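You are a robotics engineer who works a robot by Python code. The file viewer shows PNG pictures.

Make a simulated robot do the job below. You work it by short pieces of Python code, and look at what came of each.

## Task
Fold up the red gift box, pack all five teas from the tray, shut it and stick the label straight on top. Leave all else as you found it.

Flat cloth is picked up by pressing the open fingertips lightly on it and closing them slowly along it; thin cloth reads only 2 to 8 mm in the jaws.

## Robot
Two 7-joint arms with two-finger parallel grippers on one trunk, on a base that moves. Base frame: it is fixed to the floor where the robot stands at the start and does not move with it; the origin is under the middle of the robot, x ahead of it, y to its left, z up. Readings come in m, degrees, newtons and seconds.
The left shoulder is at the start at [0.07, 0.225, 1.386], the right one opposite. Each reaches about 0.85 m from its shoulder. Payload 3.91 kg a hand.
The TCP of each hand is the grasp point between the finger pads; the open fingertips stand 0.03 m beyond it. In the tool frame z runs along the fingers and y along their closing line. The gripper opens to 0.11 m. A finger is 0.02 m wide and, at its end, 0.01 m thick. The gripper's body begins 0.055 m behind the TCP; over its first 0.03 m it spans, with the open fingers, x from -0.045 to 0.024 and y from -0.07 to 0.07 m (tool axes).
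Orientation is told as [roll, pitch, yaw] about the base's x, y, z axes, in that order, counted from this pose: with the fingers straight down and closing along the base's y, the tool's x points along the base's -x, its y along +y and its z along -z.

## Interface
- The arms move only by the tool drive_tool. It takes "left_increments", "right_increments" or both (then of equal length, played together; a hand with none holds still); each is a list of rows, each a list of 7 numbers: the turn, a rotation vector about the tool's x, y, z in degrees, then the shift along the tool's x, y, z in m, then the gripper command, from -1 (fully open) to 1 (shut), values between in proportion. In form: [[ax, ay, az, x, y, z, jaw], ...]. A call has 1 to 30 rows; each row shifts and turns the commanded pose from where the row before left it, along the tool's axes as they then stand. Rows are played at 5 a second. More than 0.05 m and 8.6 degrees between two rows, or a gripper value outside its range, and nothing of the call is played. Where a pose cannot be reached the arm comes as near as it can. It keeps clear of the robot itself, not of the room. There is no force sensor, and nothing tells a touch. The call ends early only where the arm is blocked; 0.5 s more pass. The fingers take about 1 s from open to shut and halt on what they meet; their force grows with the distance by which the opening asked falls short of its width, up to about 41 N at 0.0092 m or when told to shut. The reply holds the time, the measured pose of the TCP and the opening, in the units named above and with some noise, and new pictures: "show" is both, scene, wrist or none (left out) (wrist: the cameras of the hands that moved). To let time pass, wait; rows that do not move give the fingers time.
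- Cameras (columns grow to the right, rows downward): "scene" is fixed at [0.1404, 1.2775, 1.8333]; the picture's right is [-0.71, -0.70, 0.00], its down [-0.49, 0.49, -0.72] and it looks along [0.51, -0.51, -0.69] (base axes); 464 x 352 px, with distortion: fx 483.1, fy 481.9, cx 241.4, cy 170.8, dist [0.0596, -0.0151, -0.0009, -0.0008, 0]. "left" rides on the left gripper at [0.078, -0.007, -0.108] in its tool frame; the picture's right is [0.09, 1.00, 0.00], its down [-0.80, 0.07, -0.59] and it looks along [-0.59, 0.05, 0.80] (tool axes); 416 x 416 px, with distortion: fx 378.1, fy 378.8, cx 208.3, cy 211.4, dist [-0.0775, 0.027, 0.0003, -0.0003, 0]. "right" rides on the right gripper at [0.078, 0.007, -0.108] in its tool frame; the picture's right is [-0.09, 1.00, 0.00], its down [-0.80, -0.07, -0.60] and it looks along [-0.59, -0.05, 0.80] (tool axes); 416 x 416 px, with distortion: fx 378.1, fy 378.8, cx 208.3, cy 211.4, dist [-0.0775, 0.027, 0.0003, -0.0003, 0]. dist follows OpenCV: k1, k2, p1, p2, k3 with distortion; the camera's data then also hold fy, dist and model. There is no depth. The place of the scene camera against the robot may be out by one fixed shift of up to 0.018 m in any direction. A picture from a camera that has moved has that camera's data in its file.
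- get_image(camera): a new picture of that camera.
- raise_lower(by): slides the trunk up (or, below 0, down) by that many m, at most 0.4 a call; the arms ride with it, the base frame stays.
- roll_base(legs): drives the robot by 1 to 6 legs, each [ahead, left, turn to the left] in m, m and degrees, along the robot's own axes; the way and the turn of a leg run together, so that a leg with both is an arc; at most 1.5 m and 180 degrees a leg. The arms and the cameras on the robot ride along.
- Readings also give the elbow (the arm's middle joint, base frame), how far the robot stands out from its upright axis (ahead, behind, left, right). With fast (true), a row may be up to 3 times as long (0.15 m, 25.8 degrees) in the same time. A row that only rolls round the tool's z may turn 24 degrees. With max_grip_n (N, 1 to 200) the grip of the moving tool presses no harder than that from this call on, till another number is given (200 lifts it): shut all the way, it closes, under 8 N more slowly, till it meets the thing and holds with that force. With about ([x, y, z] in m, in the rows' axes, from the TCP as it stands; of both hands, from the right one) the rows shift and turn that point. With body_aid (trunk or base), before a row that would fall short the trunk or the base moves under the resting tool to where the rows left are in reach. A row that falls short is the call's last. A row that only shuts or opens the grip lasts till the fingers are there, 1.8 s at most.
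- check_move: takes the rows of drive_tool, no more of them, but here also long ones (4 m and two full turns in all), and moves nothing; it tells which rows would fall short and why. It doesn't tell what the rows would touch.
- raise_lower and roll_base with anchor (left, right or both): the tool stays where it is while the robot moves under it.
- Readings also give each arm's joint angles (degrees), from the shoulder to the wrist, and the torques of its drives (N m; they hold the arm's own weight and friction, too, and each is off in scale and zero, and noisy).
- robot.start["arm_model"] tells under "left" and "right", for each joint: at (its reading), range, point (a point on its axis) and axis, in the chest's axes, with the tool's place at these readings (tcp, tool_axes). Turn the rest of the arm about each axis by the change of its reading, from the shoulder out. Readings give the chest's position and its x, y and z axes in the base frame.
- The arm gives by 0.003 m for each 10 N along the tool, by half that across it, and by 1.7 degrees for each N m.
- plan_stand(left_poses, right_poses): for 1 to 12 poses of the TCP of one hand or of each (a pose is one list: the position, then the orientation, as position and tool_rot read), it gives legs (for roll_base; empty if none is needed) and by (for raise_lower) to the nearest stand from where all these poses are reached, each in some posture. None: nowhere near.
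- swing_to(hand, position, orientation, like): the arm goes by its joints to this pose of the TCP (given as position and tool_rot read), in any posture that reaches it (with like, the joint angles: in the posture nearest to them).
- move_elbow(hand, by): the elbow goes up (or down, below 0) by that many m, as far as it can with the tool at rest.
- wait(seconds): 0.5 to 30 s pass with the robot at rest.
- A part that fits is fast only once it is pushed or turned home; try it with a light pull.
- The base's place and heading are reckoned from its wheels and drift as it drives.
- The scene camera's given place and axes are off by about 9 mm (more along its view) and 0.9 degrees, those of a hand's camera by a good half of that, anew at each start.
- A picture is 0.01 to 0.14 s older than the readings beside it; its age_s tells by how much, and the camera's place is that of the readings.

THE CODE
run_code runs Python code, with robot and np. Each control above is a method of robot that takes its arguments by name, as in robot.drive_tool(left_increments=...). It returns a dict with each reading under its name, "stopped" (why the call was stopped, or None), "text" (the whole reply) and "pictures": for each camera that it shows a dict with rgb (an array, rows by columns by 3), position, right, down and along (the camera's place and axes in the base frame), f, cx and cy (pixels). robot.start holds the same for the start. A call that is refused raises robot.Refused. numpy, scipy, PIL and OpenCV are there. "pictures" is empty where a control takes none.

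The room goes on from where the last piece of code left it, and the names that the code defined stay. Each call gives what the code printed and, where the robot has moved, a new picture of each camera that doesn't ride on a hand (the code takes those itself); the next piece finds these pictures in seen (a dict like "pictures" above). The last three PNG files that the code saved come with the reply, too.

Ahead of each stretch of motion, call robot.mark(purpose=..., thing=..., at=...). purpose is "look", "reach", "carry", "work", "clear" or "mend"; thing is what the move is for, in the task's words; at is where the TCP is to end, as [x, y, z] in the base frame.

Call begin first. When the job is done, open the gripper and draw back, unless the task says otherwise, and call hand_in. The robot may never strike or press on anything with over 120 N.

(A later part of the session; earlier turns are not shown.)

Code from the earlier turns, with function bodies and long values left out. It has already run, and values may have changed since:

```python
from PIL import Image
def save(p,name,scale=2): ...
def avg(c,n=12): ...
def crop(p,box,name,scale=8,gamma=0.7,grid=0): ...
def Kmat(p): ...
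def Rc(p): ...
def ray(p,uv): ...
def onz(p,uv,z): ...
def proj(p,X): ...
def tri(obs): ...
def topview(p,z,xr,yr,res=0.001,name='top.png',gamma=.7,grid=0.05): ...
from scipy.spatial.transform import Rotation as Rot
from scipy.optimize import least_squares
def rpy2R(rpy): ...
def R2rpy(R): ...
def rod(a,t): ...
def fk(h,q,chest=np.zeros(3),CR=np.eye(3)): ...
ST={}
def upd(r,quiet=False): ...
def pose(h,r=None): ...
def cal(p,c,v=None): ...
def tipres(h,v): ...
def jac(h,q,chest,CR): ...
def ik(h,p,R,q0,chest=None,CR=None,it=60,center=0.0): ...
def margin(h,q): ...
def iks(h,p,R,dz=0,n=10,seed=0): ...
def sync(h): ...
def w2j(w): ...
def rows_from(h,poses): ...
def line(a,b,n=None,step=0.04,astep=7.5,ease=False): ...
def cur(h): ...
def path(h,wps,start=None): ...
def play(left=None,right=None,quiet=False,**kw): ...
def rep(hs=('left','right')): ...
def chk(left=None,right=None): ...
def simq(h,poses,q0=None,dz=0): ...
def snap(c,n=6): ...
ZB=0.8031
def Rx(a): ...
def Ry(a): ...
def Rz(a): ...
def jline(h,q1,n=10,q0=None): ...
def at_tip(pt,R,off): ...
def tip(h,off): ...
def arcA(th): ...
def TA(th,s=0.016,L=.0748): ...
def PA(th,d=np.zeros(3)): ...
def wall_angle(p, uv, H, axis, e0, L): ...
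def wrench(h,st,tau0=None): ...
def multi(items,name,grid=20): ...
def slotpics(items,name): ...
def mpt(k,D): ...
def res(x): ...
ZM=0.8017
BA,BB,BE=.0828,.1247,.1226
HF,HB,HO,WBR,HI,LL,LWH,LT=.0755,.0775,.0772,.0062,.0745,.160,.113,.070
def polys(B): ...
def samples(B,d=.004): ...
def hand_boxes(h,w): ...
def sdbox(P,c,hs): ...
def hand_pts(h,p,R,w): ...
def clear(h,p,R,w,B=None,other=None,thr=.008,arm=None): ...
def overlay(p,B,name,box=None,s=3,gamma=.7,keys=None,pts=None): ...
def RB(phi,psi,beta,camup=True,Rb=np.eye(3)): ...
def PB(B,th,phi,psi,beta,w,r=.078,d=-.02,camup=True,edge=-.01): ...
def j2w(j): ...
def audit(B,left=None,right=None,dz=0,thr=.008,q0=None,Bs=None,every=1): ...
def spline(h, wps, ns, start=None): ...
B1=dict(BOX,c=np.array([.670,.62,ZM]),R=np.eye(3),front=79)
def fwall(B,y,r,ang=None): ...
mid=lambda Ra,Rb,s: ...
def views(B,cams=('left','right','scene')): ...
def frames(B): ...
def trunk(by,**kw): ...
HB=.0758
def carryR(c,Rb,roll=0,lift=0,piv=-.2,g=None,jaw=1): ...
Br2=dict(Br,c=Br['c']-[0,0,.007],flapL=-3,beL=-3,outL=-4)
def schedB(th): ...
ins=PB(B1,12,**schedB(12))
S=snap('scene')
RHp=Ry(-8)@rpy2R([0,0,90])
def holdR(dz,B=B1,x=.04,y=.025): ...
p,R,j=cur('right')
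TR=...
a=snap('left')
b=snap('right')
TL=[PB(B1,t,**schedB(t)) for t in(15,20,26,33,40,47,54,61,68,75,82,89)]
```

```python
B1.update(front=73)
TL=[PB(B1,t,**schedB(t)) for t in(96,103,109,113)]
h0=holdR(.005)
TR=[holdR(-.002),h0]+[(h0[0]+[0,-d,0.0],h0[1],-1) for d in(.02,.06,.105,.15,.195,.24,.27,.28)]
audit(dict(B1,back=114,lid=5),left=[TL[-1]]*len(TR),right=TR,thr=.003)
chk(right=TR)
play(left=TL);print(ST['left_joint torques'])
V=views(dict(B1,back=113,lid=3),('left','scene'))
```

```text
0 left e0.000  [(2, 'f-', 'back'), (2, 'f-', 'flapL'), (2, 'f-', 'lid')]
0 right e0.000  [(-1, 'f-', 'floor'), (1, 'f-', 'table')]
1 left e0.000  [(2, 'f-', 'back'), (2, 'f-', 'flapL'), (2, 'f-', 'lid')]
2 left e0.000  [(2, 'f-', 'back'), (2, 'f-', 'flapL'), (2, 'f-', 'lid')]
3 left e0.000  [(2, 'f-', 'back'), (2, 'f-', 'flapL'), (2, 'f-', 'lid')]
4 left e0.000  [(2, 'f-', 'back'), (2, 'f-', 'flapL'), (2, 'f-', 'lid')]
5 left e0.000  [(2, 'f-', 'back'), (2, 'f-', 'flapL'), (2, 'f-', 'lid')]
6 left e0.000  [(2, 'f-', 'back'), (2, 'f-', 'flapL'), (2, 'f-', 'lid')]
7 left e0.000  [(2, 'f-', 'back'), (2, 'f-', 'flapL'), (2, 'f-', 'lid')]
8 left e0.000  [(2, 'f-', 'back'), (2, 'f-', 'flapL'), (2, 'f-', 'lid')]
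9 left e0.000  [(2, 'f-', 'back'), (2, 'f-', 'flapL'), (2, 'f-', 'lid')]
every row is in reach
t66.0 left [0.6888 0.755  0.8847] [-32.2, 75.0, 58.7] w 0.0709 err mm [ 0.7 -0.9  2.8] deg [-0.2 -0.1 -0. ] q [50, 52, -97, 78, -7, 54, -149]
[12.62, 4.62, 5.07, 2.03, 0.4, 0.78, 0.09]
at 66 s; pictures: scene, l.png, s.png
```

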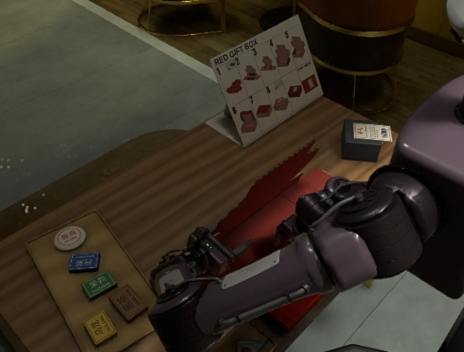

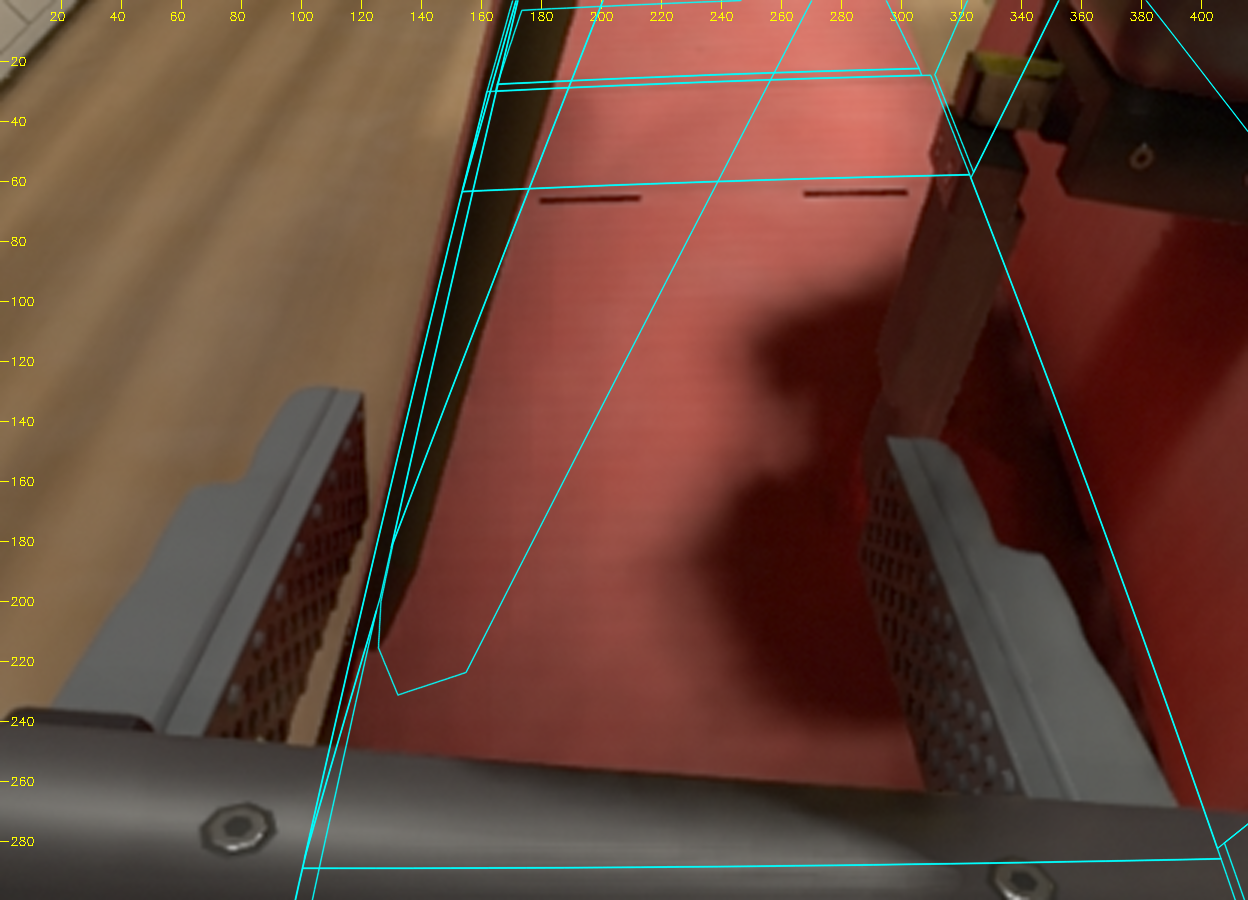

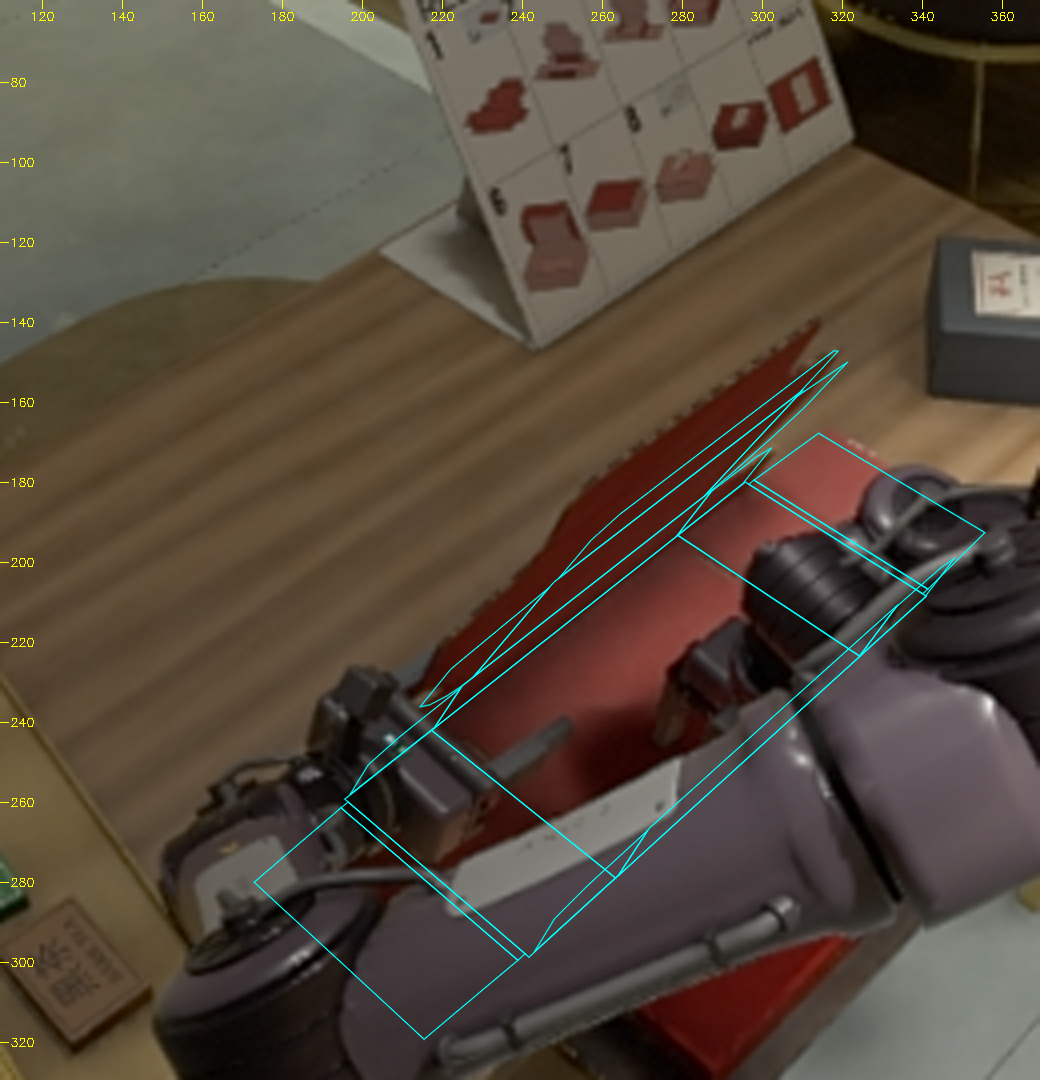

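```python
play(left=[PB(B1,t,**schedB(t)) for t in(118,122)],quiet=True)
robot.mark(purpose='clear',thing='red gift box (holding hand out of the lid\'s way)',at=[float(x) for x in TR[-1][0]])
play(right=TR);rep(['left'])
V=views(dict(B1,back=119,lid=0),('left','scene'))
```

```text
t69.8 right [0.5681 0.3635 0.8294] [-7.9, -0.3, 89.9] w 0.1096 err mm [-0.5 -1.5 -0.8] deg [ 0.3  0.1 -0.1] q [-23, -4, 21, 116, -63, -81, -46]
t69.8 left [0.6772 0.7551 0.8764] [-38.4, 73.5, 52.7] w 0.0708 err mm [-0.  -1.7  1.3] deg [ 0.1  0.  -0.1] q [49, 53, -98, 79, -5, 53, -152]
at 70 s; pictures: scene, l.png, s.png
```

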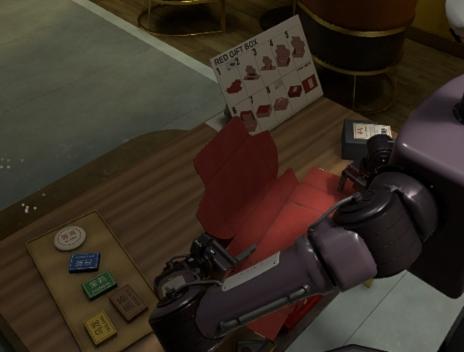

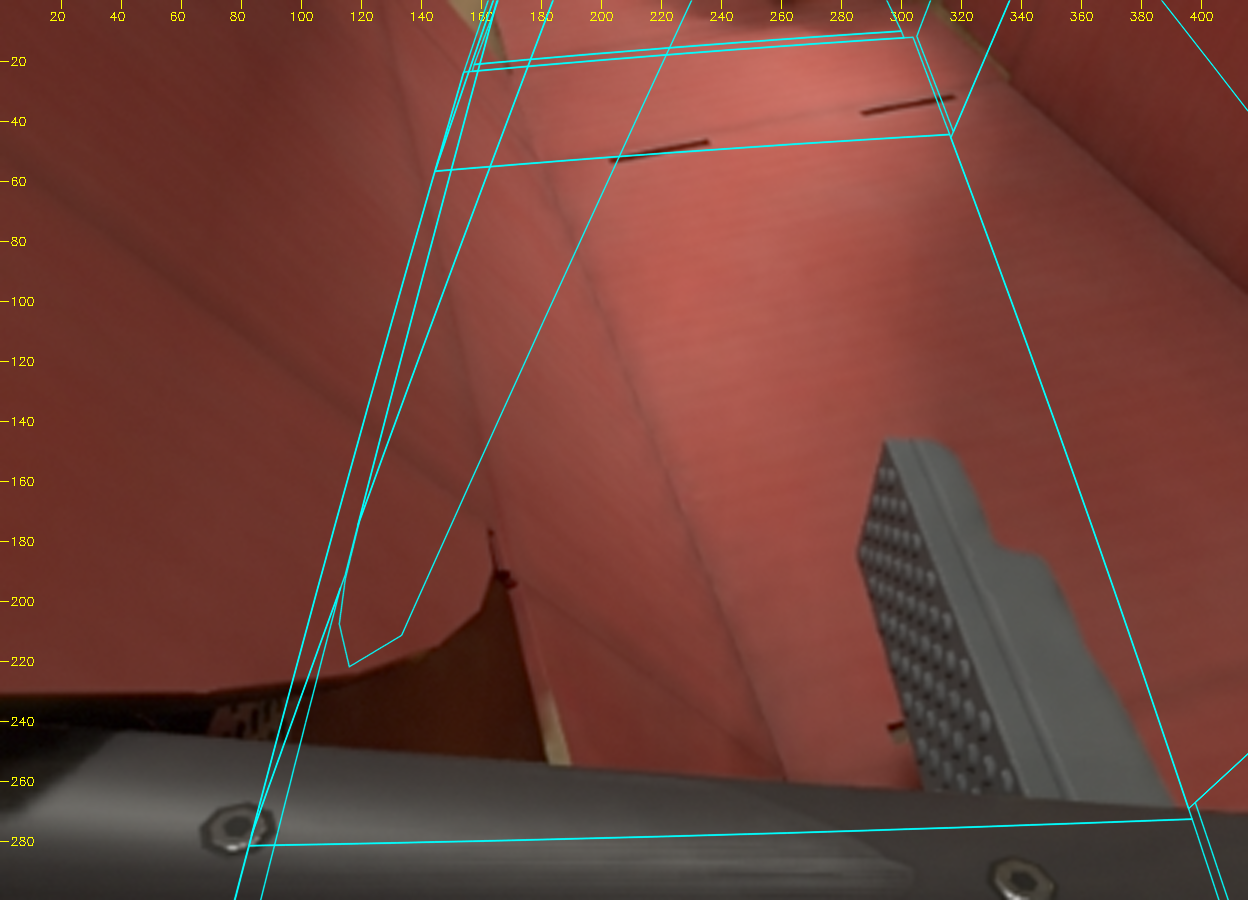

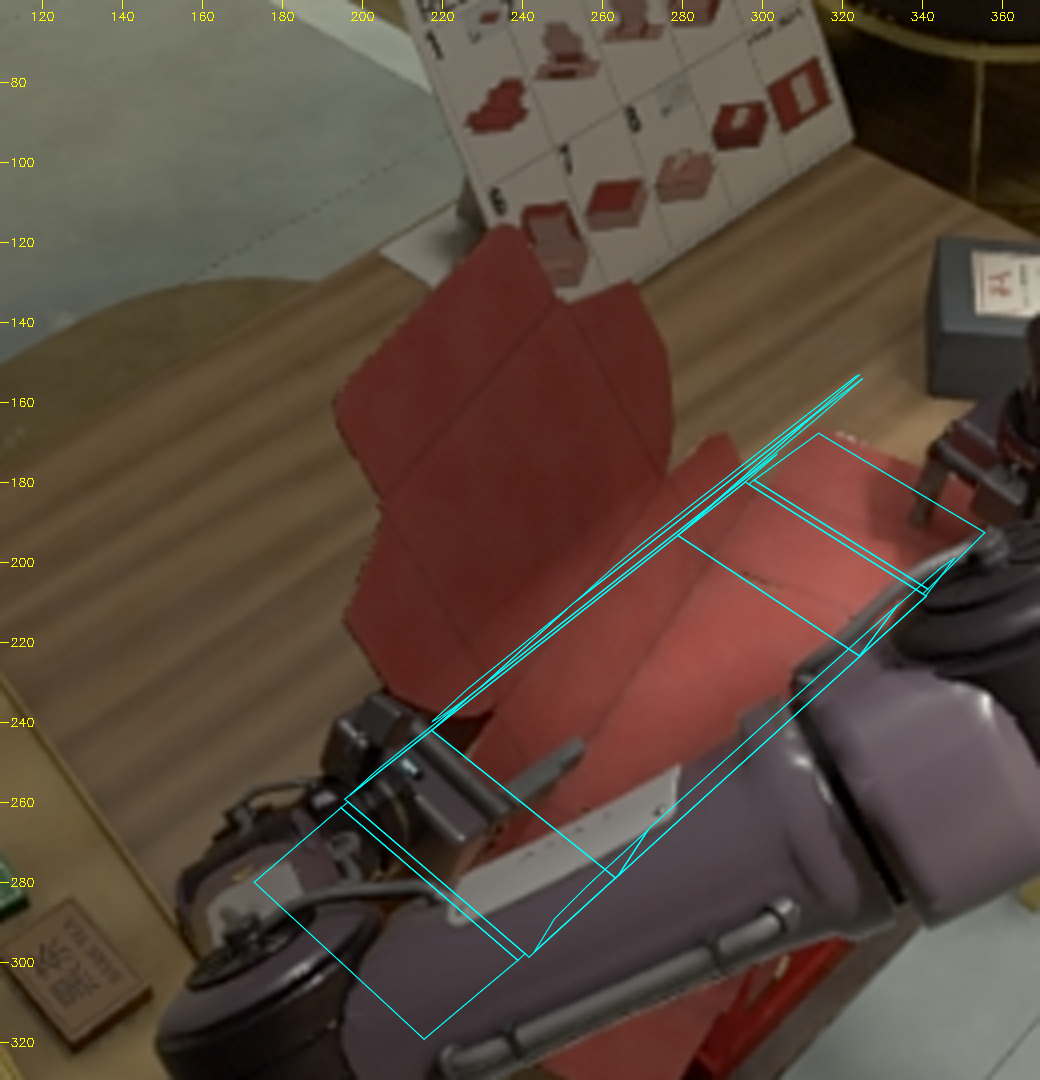

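```python
def mkB(B,names,x):
    B=dict(B);d=dict(zip(names,x));c=B['c'].copy();e=Rot.from_matrix(B['R']).as_euler('xyz',degrees=True)
    for k,v in d.items():
        if k in'xyz' and len(k)==1: c['xyz'.index(k)]=v/1000
        elif k in('roll','pitch','yaw'): e[('roll','pitch','yaw').index(k)]=v
        else: B[k]=float(v)
    B['c']=c;B['R']=Rot.from_euler('xyz',e,degrees=True).as_matrix();return B
def getx(B,names):
    e=Rot.from_matrix(B['R']).as_euler('xyz',degrees=True)
    return np.array([B['c']['xyz'.index(k)]*1000 if k in('x','y','z') else e[('roll','pitch','yaw').index(k)] if k in('roll','pitch','yaw') else B[k] for k in names],float)
def bpt(F,k,a,b,t=0): o,u,v,n,_=F[k];return o+a*u+b*v+t*n
SL={'a':BA-.0597,'b':BA-.0262,'c':BA+.0262,'d':BA+.0597}
def fitB(B,names,obs,show=True):
    def res(x):
        F=frames(mkB(B,names,x));r=[]
        for p,key,uv in obs:
            if len(key)==4:   # point on a line between two panel points
                k,(a0,b0),(a1,b1),_=key;L=np.linspace(bpt(F,k,a0,b0),bpt(F,k,a1,b1),40)
                o=p['position'];n=np.cross(L[0]-o,L[-1]-o);n/=np.linalg.norm(n);r+=[float(n@ray(p,uv))*p['f']]
            else: r+=list(proj(p,bpt(F,*key))-uv)
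        return np.r_[r,(x-x0)/60]
    x0=getx(B,names);s=least_squares(res,x0,loss='soft_l1')
    if show: print(dict(zip(names,s.x.round(1).tolist())),'res',s.fun[:-len(names)].round(1).tolist())
    return mkB(B,names,s.x)
a,S=V['left'],V['scene']
obs=[(a,('floor',SL['d'],-.12),(203,53.3)),(a,('floor',SL['c'],-.12),(236,47)),(a,('floor',SL['b'],-.12),(287,37.5)),(a,('floor',SL['a'],-.12),(318,31.7)),(a,('floor',SL['d'],.1166),(296,242)),(a,('back',HB,BE),(169,196)),
(S,('lid',LL,-LWH),(250.5,135)),(S,('lid',LL,LWH),(205,186)),(S,('flapL',.069,.128),(195.5,214.5)),(S,('flapR',.069,.128),(267,129.7)),(S,('lid',0,-LWH),(276,179)),(S,('beR',.0752,.058),(291,168)),(S,('tuck',.062,.102),(193,161)),(S,('tuck',.062,-.102),(235.5,116))]
BOX=fitB(dict(B1,back=60,R=Rz(15)),['x','y','yaw','back','lid'],obs)
overlay(a,BOX,'l.png');overlay(S,BOX,'s.png',(110,60,400,352),4);b=snap('right');overlay(b,BOX,'r.png')
print({k:v.round(3).tolist() for k,v in polys(BOX).items() if k in('floor','inL','inR','feL','feR')})
print(clear('left',*pose('left'),.071,BOX),clear('right',*pose('right'),.11,BOX,thr=.02))
```

```text
{'x': 607.5, 'y': 597.0, 'yaw': 14.5, 'back': 60.1, 'lid': -0.7} res [-0.4, -1.4, 0.0, -1.5, -0.1, -1.5, 0.4, -1.4, -0.1, 2.2, -0.2, -0.8, -0.5, -0.6, -1.0, 0.8, -1.2, 1.5, 0.0, 0.5, -1.1, 2.3, -0.6, 0.4, 0.9, 2.3, 2.1, 1.1]
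{'floor': [[0.558, 0.456, 0.802], [0.719, 0.497, 0.802], [0.657, 0.738, 0.802], [0.496, 0.697, 0.802]], 'feL': [[0.496, 0.695, 0.804], [0.477, 0.768, 0.804], [0.461, 0.764, 0.857], [0.464, 0.74, 0.868], [0.476, 0.69, 0.872]], 'inL': [[0.479, 0.779, 0.802], [0.463, 0.852, 0.802], [0.611, 0.89, 0.802], [0.632, 0.818, 0.802]], 'feR': [[0.557, 0.457, 0.804], [0.576, 0.385, 0.804], [0.56, 0.381, 0.857], [0.551, 0.402, 0.868], [0.537, 0.452, 0.872]], 'inR': [[0.582, 0.376, 0.802], [0.604, 0.304, 0.802], [0.752, 0.342, 0.802], [0.736, 0.415, 0.802]]}
[(-4, 'palm', 'flapL'), (-1, 'block', 'beL'), (0, 'f-', 'lid'), (1, 'f-', 'flapL'), (1, 'f-2', 'flapL'), (6, 'f-2', 'lid')] [(4, 'f-', 'inR'), (7, 'f-', 'table'), (13, 'block', 'feR'), (13, 'f-', 'brR'), (19, 'f-', 'outR'), (19, 'palm', 'feR')]
at 70 s; pictures: l.png, s.png, r.png
```

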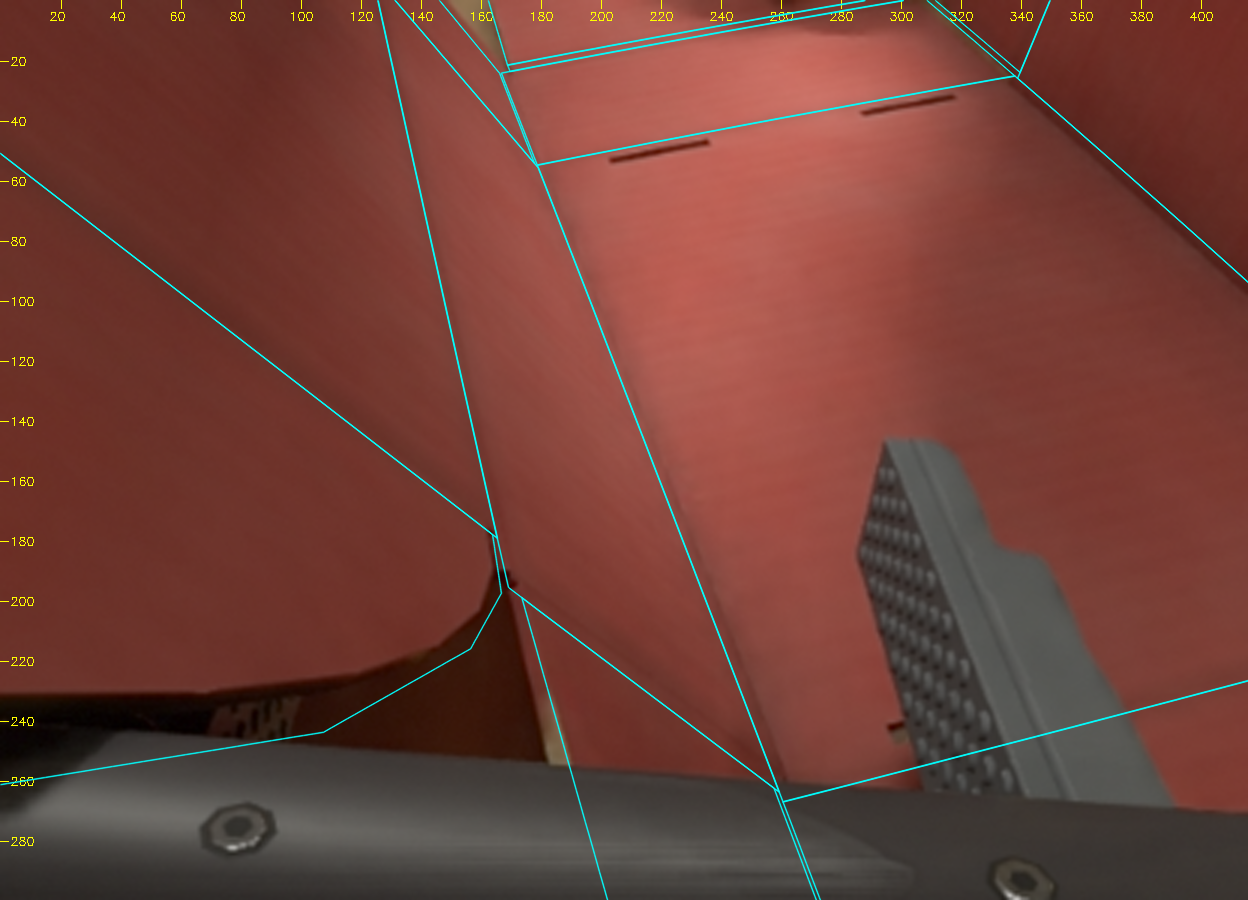

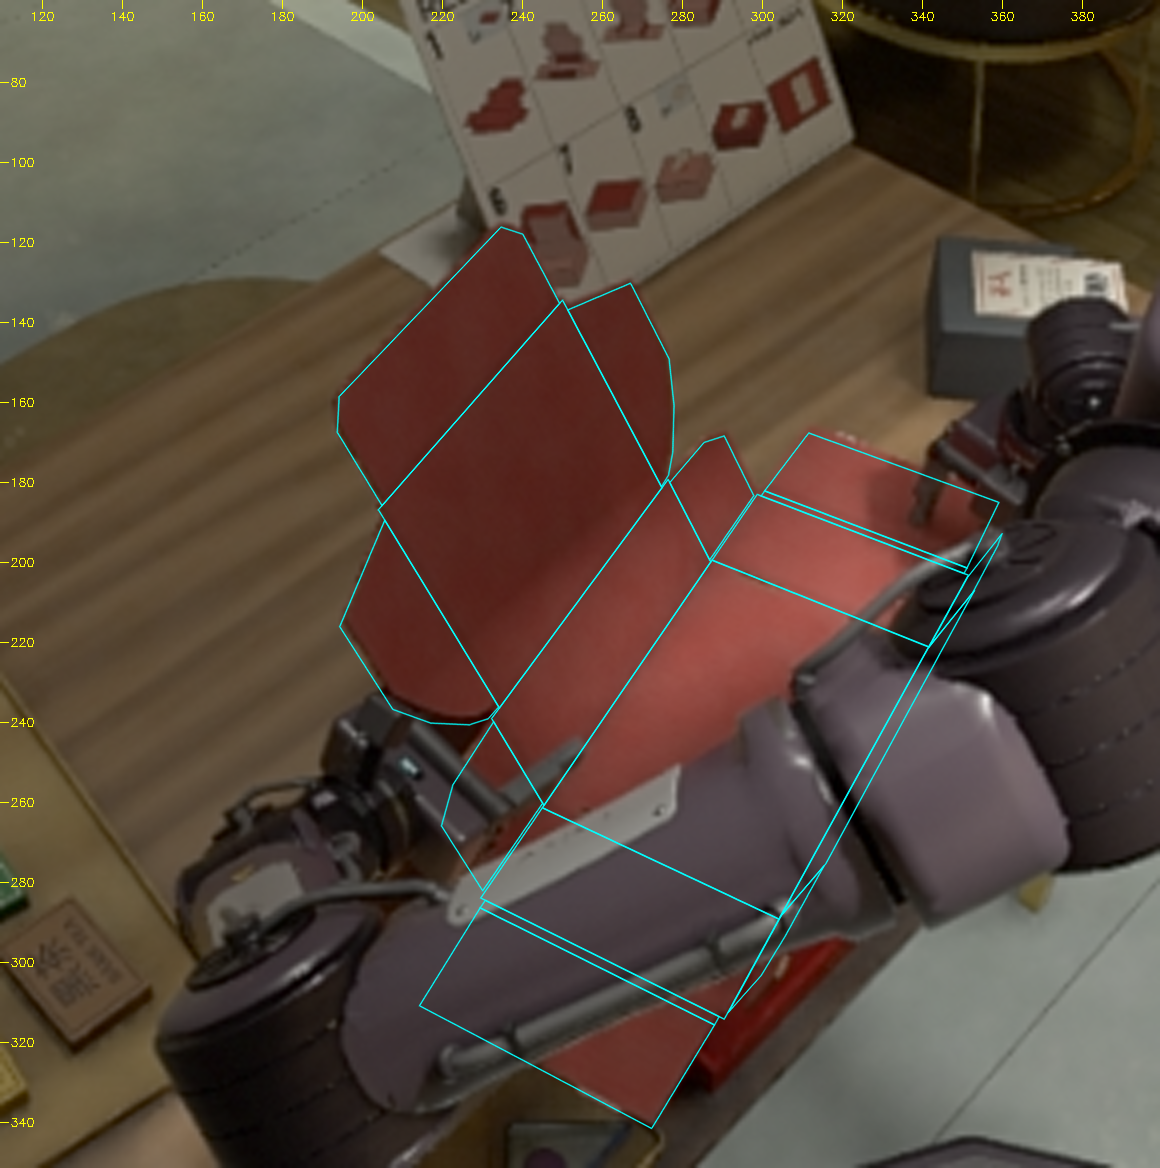

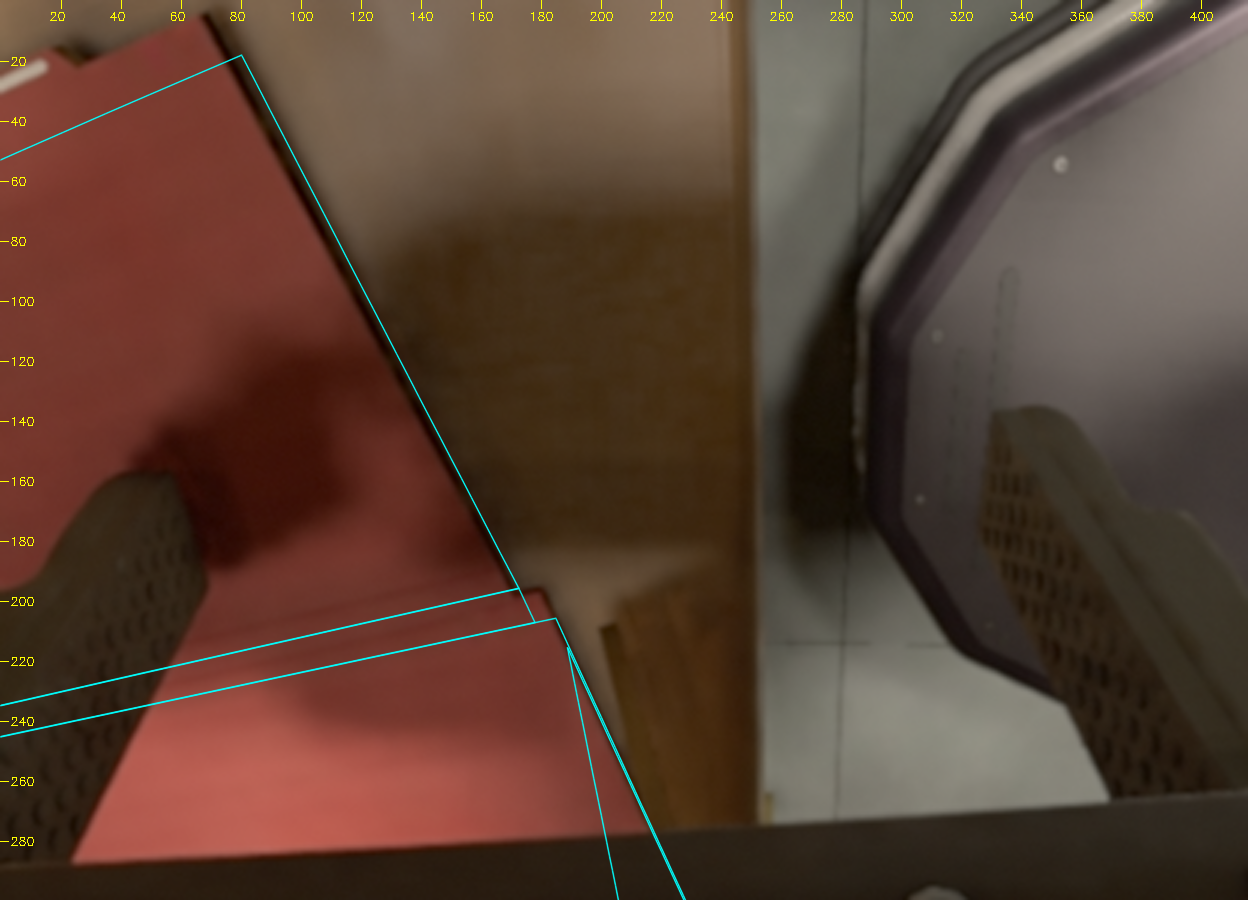

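```python
obs2=obs+[(b,('outR',HO,-BA),(181,196)),(b,('inR',HI,-.0765),(69,5))]
BOX=fitB(BOX,['x','y','yaw','back','lid'],obs2)
def bw(B,x,y,z): return B['c']+B['R']@np.array([x,y,z],float)
RV=BOX['R']@rpy2R([0,0,90])
def blk(dz): return (bw(BOX,0,-.252,ZB-ZM+.03+dz),RV,-1)
p,R,j=cur('right')
TR=spline('right',[(p+[.012,-.018,.028],mid(R,RV,.45),-1),blk(.018),blk(.002)],[2,4,2])
def schedB2(th):
    s=schedB(th);s['phi']=float(np.interp(th,[55,90,110,143],[76,88,95,102]));s['psi']=0;s['beta']=13;s['w']=.07
    s['r']=.074;s['d']=float(np.interp(th,[55,110,143],[-.018,-.015,-.011]));return s
def PB2(B,th):
    s=schedB2(th);p,R,j=PB(B,th,**s)
    n=frames(dict(B,back=th))['back'][3]
    return (p-n*.02*max(0,np.sin(np.radians(s['phi']-th))),R,j)
TL=spline('left',[PB2(BOX,56)],[8])
audit(BOX,left=TL,right=TR,thr=.004)
ths=[62,72,84,96,108,120,130,137,143];TL2=[PB2(BOX,t) for t in ths]
print('arc');audit(BOX,left=TL2,right=[blk(.001)]*9,Bs=[dict(BOX,back=t,lid=1) for t in ths],thr=.003)
chk(left=TL+TL2,right=TR+[TR[-1]]*9)
# where is the robot's own body?
Rt=RB(90,0,0,False,Rz(180))
for x in(.42,.38,.34,.30):
    r=robot.check_move(right_increments=rows_from('right',[(np.array([.52,.36,.99]),cur('right')[1],1),(np.array([.48,.5,.99]),Rt,1),(np.array([x,.62,.99]),Rt,1)]));print(x,r['text'][:200])
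```

```text
{'x': 606.9, 'y': 593.1, 'yaw': 15.0, 'back': 57.8, 'lid': 1.7} res [-0.6, -2.8, -0.5, -3.1, -1.1, -3.2, -0.9, -3.2, 2.3, -3.3, -0.4, -2.5, -0.9, -0.7, -0.6, 0.8, -0.5, 1.6, -0.6, 0.3, -1.4, 1.9, -0.9, -0.1, 1.3, 2.4, 1.7, 1.1, -0.7, 1.5, 1.8, 0.5]
0 left e0.000  [(-1, 'palm', 'flapL'), (1, 'f-', 'flapL'), (1, 'f-', 'lid'), (1, 'f-2', 'flapL'), (2, 'block', 'beL')]
1 left e0.000  [(-1, 'palm', 'flapL'), (1, 'block', 'beL'), (1, 'f-', 'lid'), (2, 'f-', 'flapL'), (2, 'f-2', 'flapL')]
1 right e0.000 [-15, -17, 30, 118, -55, -96, -75] []
2 left e0.000  [(0, 'block', 'beL'), (0, 'palm', 'flapL'), (2, 'f-', 'flapL'), (2, 'f-', 'lid'), (2, 'f-2', 'flapL')]
3 left e0.000  [(-1, 'block', 'beL'), (1, 'palm', 'flapL'), (2, 'f-', 'flapL'), (2, 'f-', 'lid'), (2, 'f-2', 'flapL')]
4 left e0.000  [(-2, 'block', 'beL'), (1, 'palm', 'flapL'), (2, 'f-', 'flapL'), (2, 'f-2', 'flapL'), (3, 'f-', 'lid')]
5 left e0.000  [(-3, 'block', 'beL'), (1, 'f-2', 'flapL'), (2, 'palm', 'flapL'), (3, 'f-', 'flapL'), (3, 'f-', 'lid')]
6 left e0.000  [(-4, 'block', 'beL'), (0, 'f-2', 'flapL'), (3, 'f-', 'flapL'), (3, 'f-', 'lid'), (3, 'palm', 'flapL')]
7 left e0.000  [(-4, 'block', 'beL'), (0, 'f-2', 'flapL'), (2, 'f-', 'flapL'), (3, 'f-', 'lid')]
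7 right e0.000  [(2, 'f+', 'inR'), (2, 'f-', 'inR')]
arc
0 left e0.000  [(-3, 'f-2', 'flapL'), (-2, 'block', 'beL'), (-1, 'f-', 'flapL'), (0, 'f-', 'lid')]
0 right e0.000  [(1, 'f+', 'inR'), (1, 'f-', 'inR')]
1 left e0.000  [(-2, 'f-2', 'flapL'), (-1, 'block', 'beL'), (0, 'f-', 'flapL'), (0, 'f-', 'lid')]
1 right e0.000  [(1, 'f+', 'inR'), (1, 'f-', 'inR')]
2 left e0.000  [(0, 'f-', 'flapL'), (0, 'f-', 'lid'), (0, 'f-2', 'flapL'), (1, 'f-', 'back'), (2, 'block', 'beL')]
2 right e0.000  [(1, 'f+', 'inR'), (1, 'f-', 'inR')]
3 left e0.000  [(0, 'f-', 'back'), (0, 'f-', 'flapL'), (0, 'f-', 'lid'), (1, 'f-2', 'flapL')]
3 right e0.000  [(1, 'f+', 'inR'), (1, 'f-', 'inR')]
4 left e0.000  [(0, 'f-', 'back'), (0, 'f-', 'lid'), (1, 'f-', 'flapL'), (2, 'f-2', 'flapL')]
4 right e0.000  [(1, 'f+', 'inR'), (1, 'f-', 'inR')]
5 left e0.000  [(1, 'f-', 'back'), (1, 'f-', 'flapL'), (1, 'f-', 'lid')]
5 right e0.000  [(1, 'f+', 'inR'), (1, 'f-', 'inR')]
6 left e0.000  [(1, 'f-', 'back'), (1, 'f-', 'flapL'), (1, 'f-', 'lid'), (3, 'palm', 'flapL')]
6 right e0.000  [(1, 'f+', 'inR'), (1, 'f-', 'inR')]
7 left e0.000  [(1, 'f-', 'back'), (1, 'f-', 'flapL'), (1, 'f-', 'lid'), (3, 'f-', 'beL'), (3, 'palm', 'flapL')]
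7 right e0.000  [(1, 'f+', 'inR'), (1, 'f-', 'inR')]
8 left e0.000  [(1, 'f-', 'back'), (1, 'f-', 'lid'), (2, 'f-', 'flapL'), (3, 'f-', 'beL')]
8 right e0.000  [(1, 'f+', 'inR'), (1, 'f-', 'inR')]
every row is in reach
0.42 right hand would fall short: row 1, 2, 3 (row 1: joint 4 at its end (1 is at the shoulder); short by 0.016 m and 0.0 degrees; another posture of the arm reaches the last pose; with body_aid the robot 
0.38 right hand would fall short: row 1, 2, 3 (row 1: joint 4 at its end (1 is at the shoulder); short by 0.016 m and 0.0 degrees; another posture of the arm reaches the last pose; with body_aid the robot 
0.34 right hand would fall short: row 1, 2, 3 (row 1: joint 4 at its end (1 is at the shoulder); short by 0.016 m and 0.0 degrees; another posture of the arm reaches the last pose; with body_aid the robot 
0.3 right hand would fall short: row 1, 2, 3 (row 1: joint 4 at its end (1 is at the shoulder); short by 0.016 m and 0.0 degrees; another posture of the arm reaches the last pose; with body_aid the robot
at 70 s; pictures: scene
```

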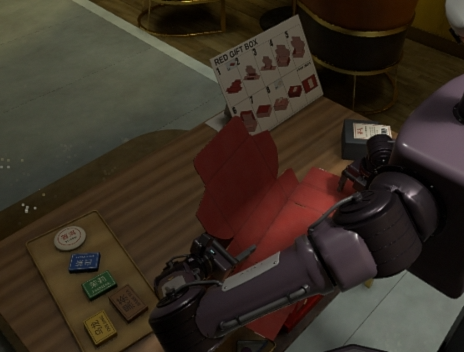

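```python
print(onz(b,[(181,196),(173.5,197),(69,5),(26,22),(17,16)],ZB).round(4))
BOX.update(c=np.array([.6072,.595,ZM]),R=Rz(14.7),back=59,lid=0)
def schedB2(th):
    f=lambda v:float(np.interp(th,[55,90,110,143],v))
    return dict(phi=f([72,88,95,102]),psi=0,beta=f([16,14,13,13]),w=.07,r=f([.078,.075,.074,.074]),d=f([-.015,-.016,-.015,-.011]))
RV=BOX['R']@rpy2R([0,0,90])
def blk(dz): return (bw(BOX,0,-.255,ZB-ZM+.03+dz),RV,-1)
p,R,j=cur('right')
TR=spline('right',[(p+[.012,-.018,.028],mid(R,RV,.45),-1),blk(.018),blk(.002)],[2,4,2])+[blk(-.005),blk(-.010),blk(-.014)]
TL=spline('left',[PB2(BOX,55)],[8])
robot.mark(purpose='mend',thing='red gift box (clamp the side wall so that the blank cannot slide)',at=[float(x) for x in blk(0)[0]])
play(left=TL,right=TR);print(ST['right_joint torques'])
V=views(BOX)
```

```text
[[0.5783 0.3749 0.8031]
 [0.5816 0.3754 0.8031]
 [0.606  0.3    0.8031]
 [0.623  0.3037 0.8031]
 [0.6256 0.3016 0.8031]]
t74.1 left [0.675  0.7508 0.89  ] [50.3, 66.4, 152.1] w 0.0708 err mm [-0.4 -0.3  0.6] deg [-0.4 -0.2 -0.3] q [40, 57, -85, 88, -10, 42, -124]
t74.1 right [0.6731 0.3465 0.8331] [0.0, 0.0, 104.4] w 0.1095 err mm [ 1.2 -1.8 14. ] deg [ 0.   0.  -0.3] q [-3, -2, 12, 99, -8, -96, -107]
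[-0.75, -0.43, 0.53, -2.4, -0.03, 1.88, -0.06]
at 74 s; pictures: scene, l.png, r.png, s.png
```

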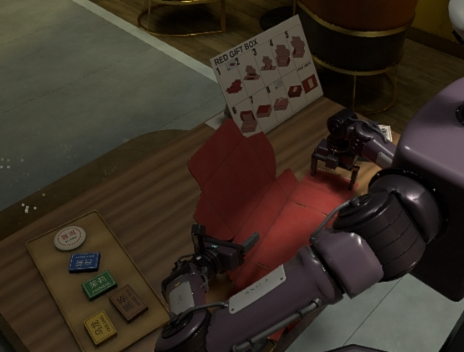

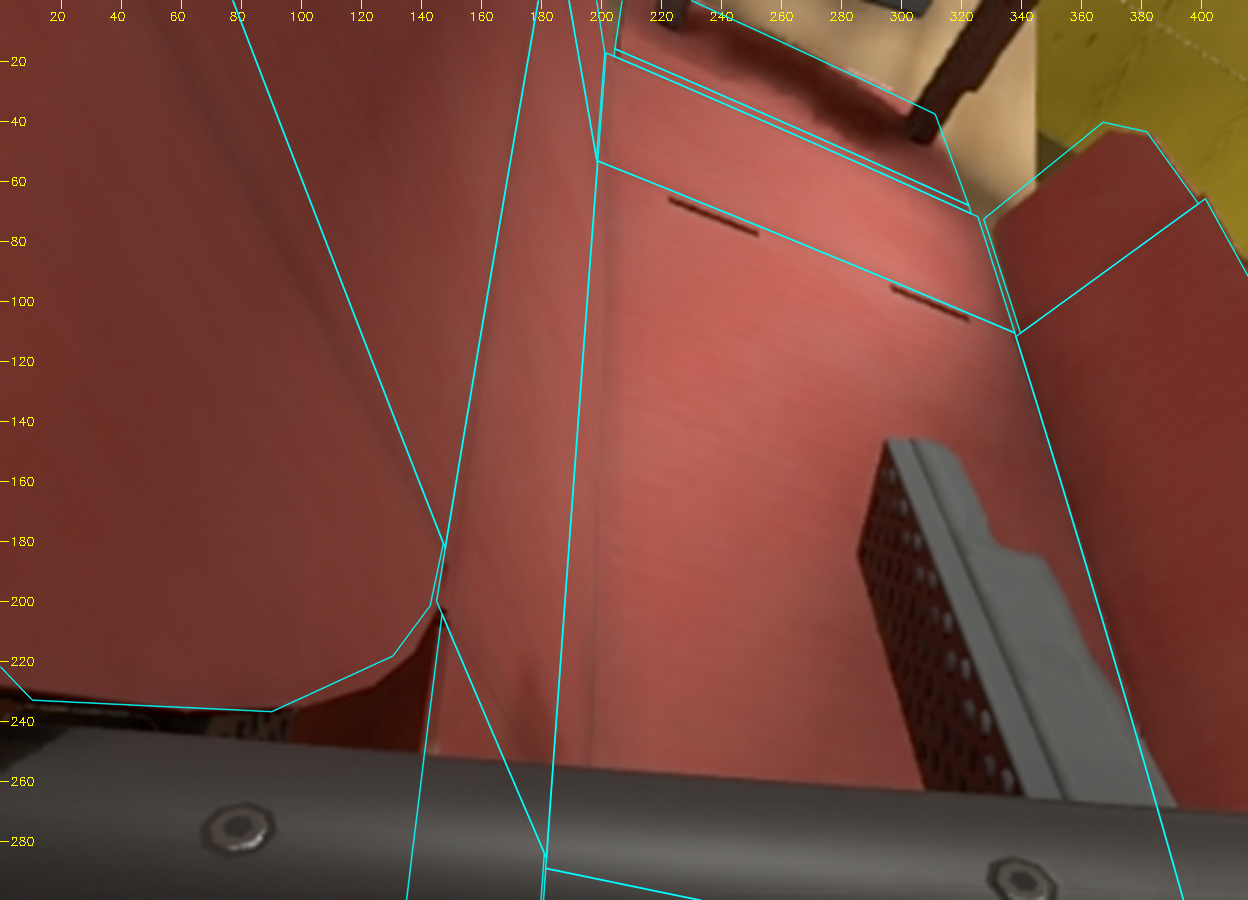

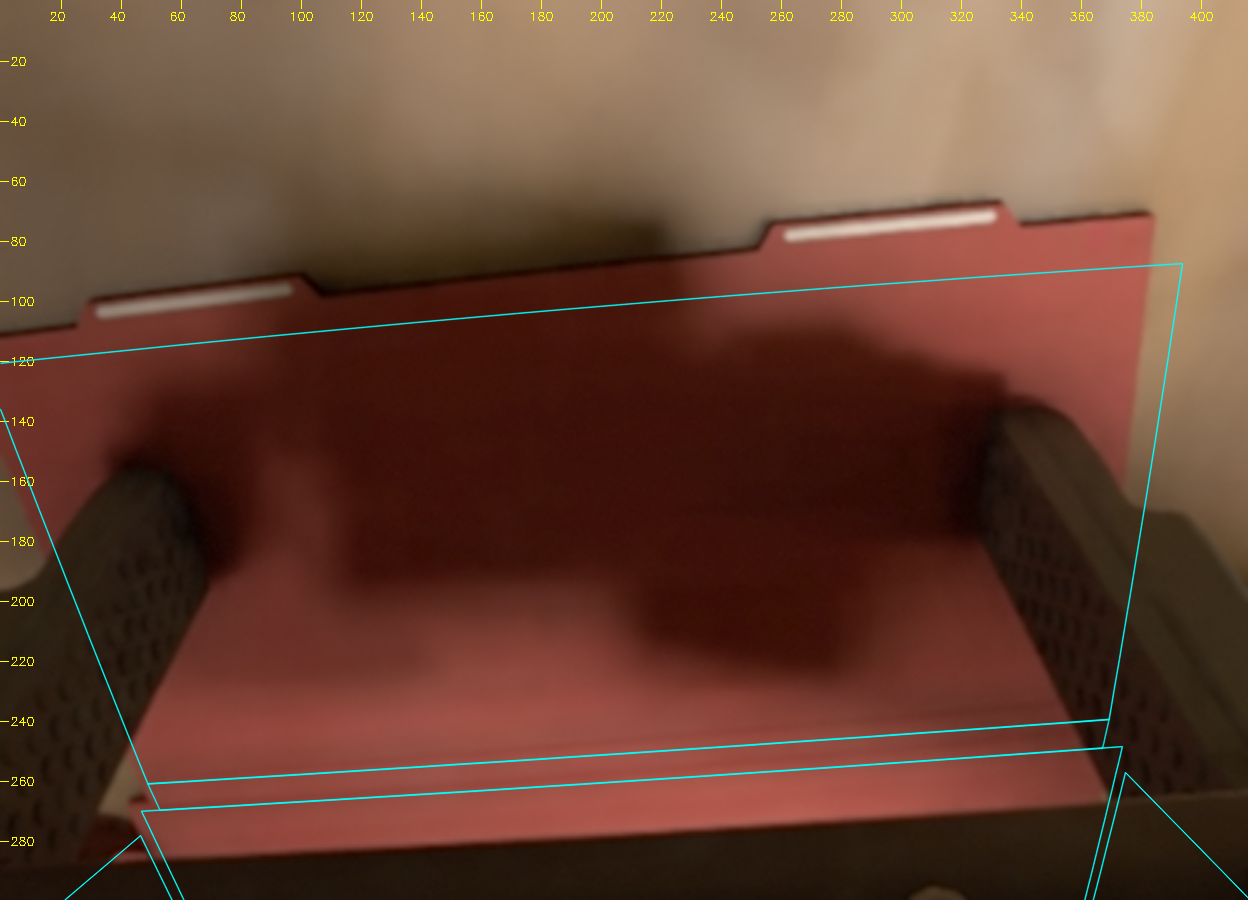

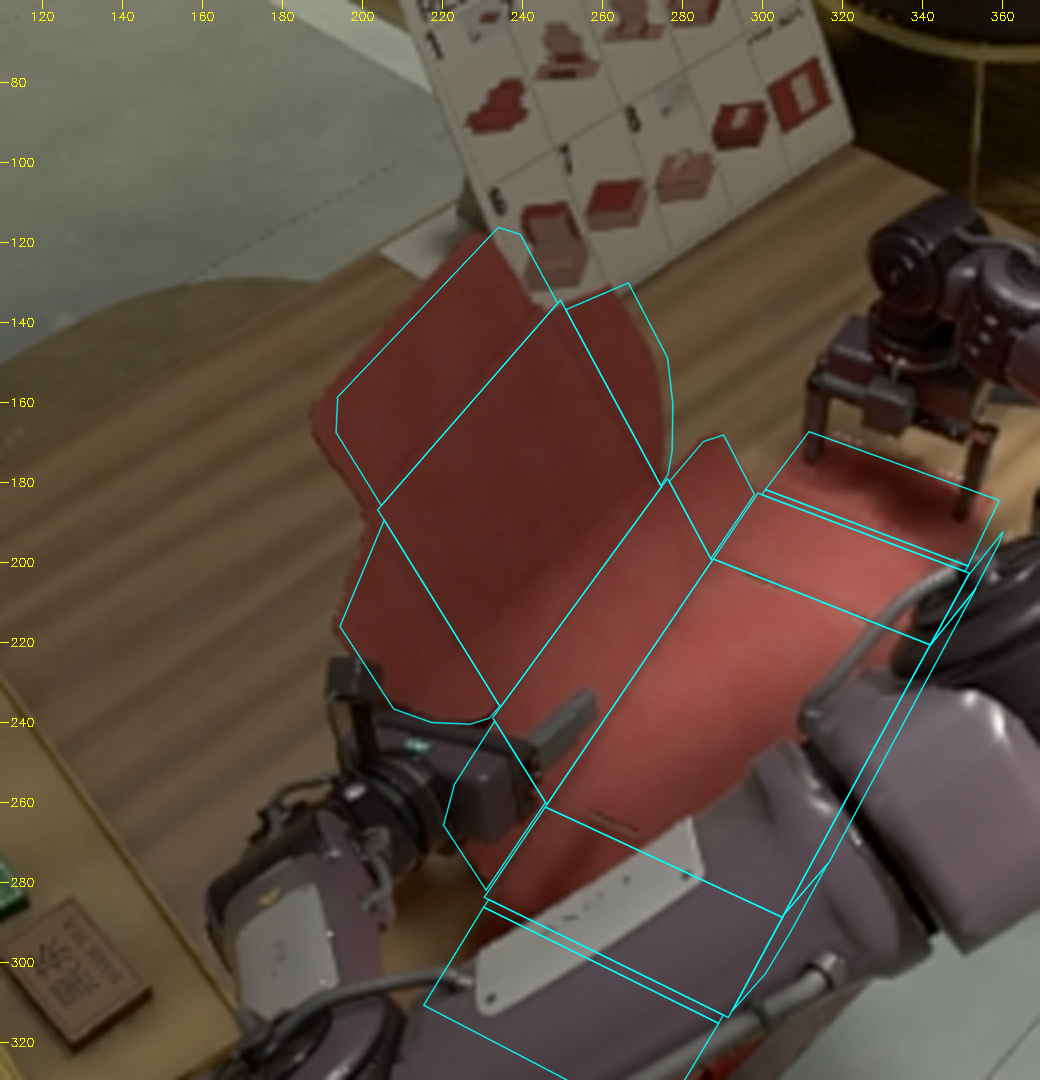

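```python
BOX.update(R=Rz(15.3),c=np.array([.6068,.5945,ZM]))
robot.mark(purpose='work',thing='red gift box (crease the back wall)',at=[float(x) for x in PB2(BOX,143)[0]])
play(left=[PB2(BOX,t) for t in(60,70,82,94,106,117,122)]);rep(['right']);print(ST['left_joint torques'],ST['right_joint torques'])
V=views(dict(BOX,back=120),('left','scene'))
```

```text
t75.8 left [0.5776 0.7283 0.8794] [-32.0, 75.4, 74.6] w 0.0709 err mm [-0.8  0.5  2.6] deg [-0.5 -0.3  0.4] q [28, 64, -90, 103, 10, 32, -152]
t75.8 right [0.6732 0.3465 0.8331] [0.0, 0.0, 104.4] w 0.1095 err mm [ 1.3 -1.8 14. ] deg [ 0.   0.  -0.3] q [-3, -2, 12, 99, -8, -96, -107]
[6.89, 5.51, 3.83, 4.19, 0.52, 0.84, 0.01] [-0.46, 0.49, 0.46, -2.49, 0.02, 1.71, 0.07]
at 76 s; pictures: scene, l.png, s.png
```

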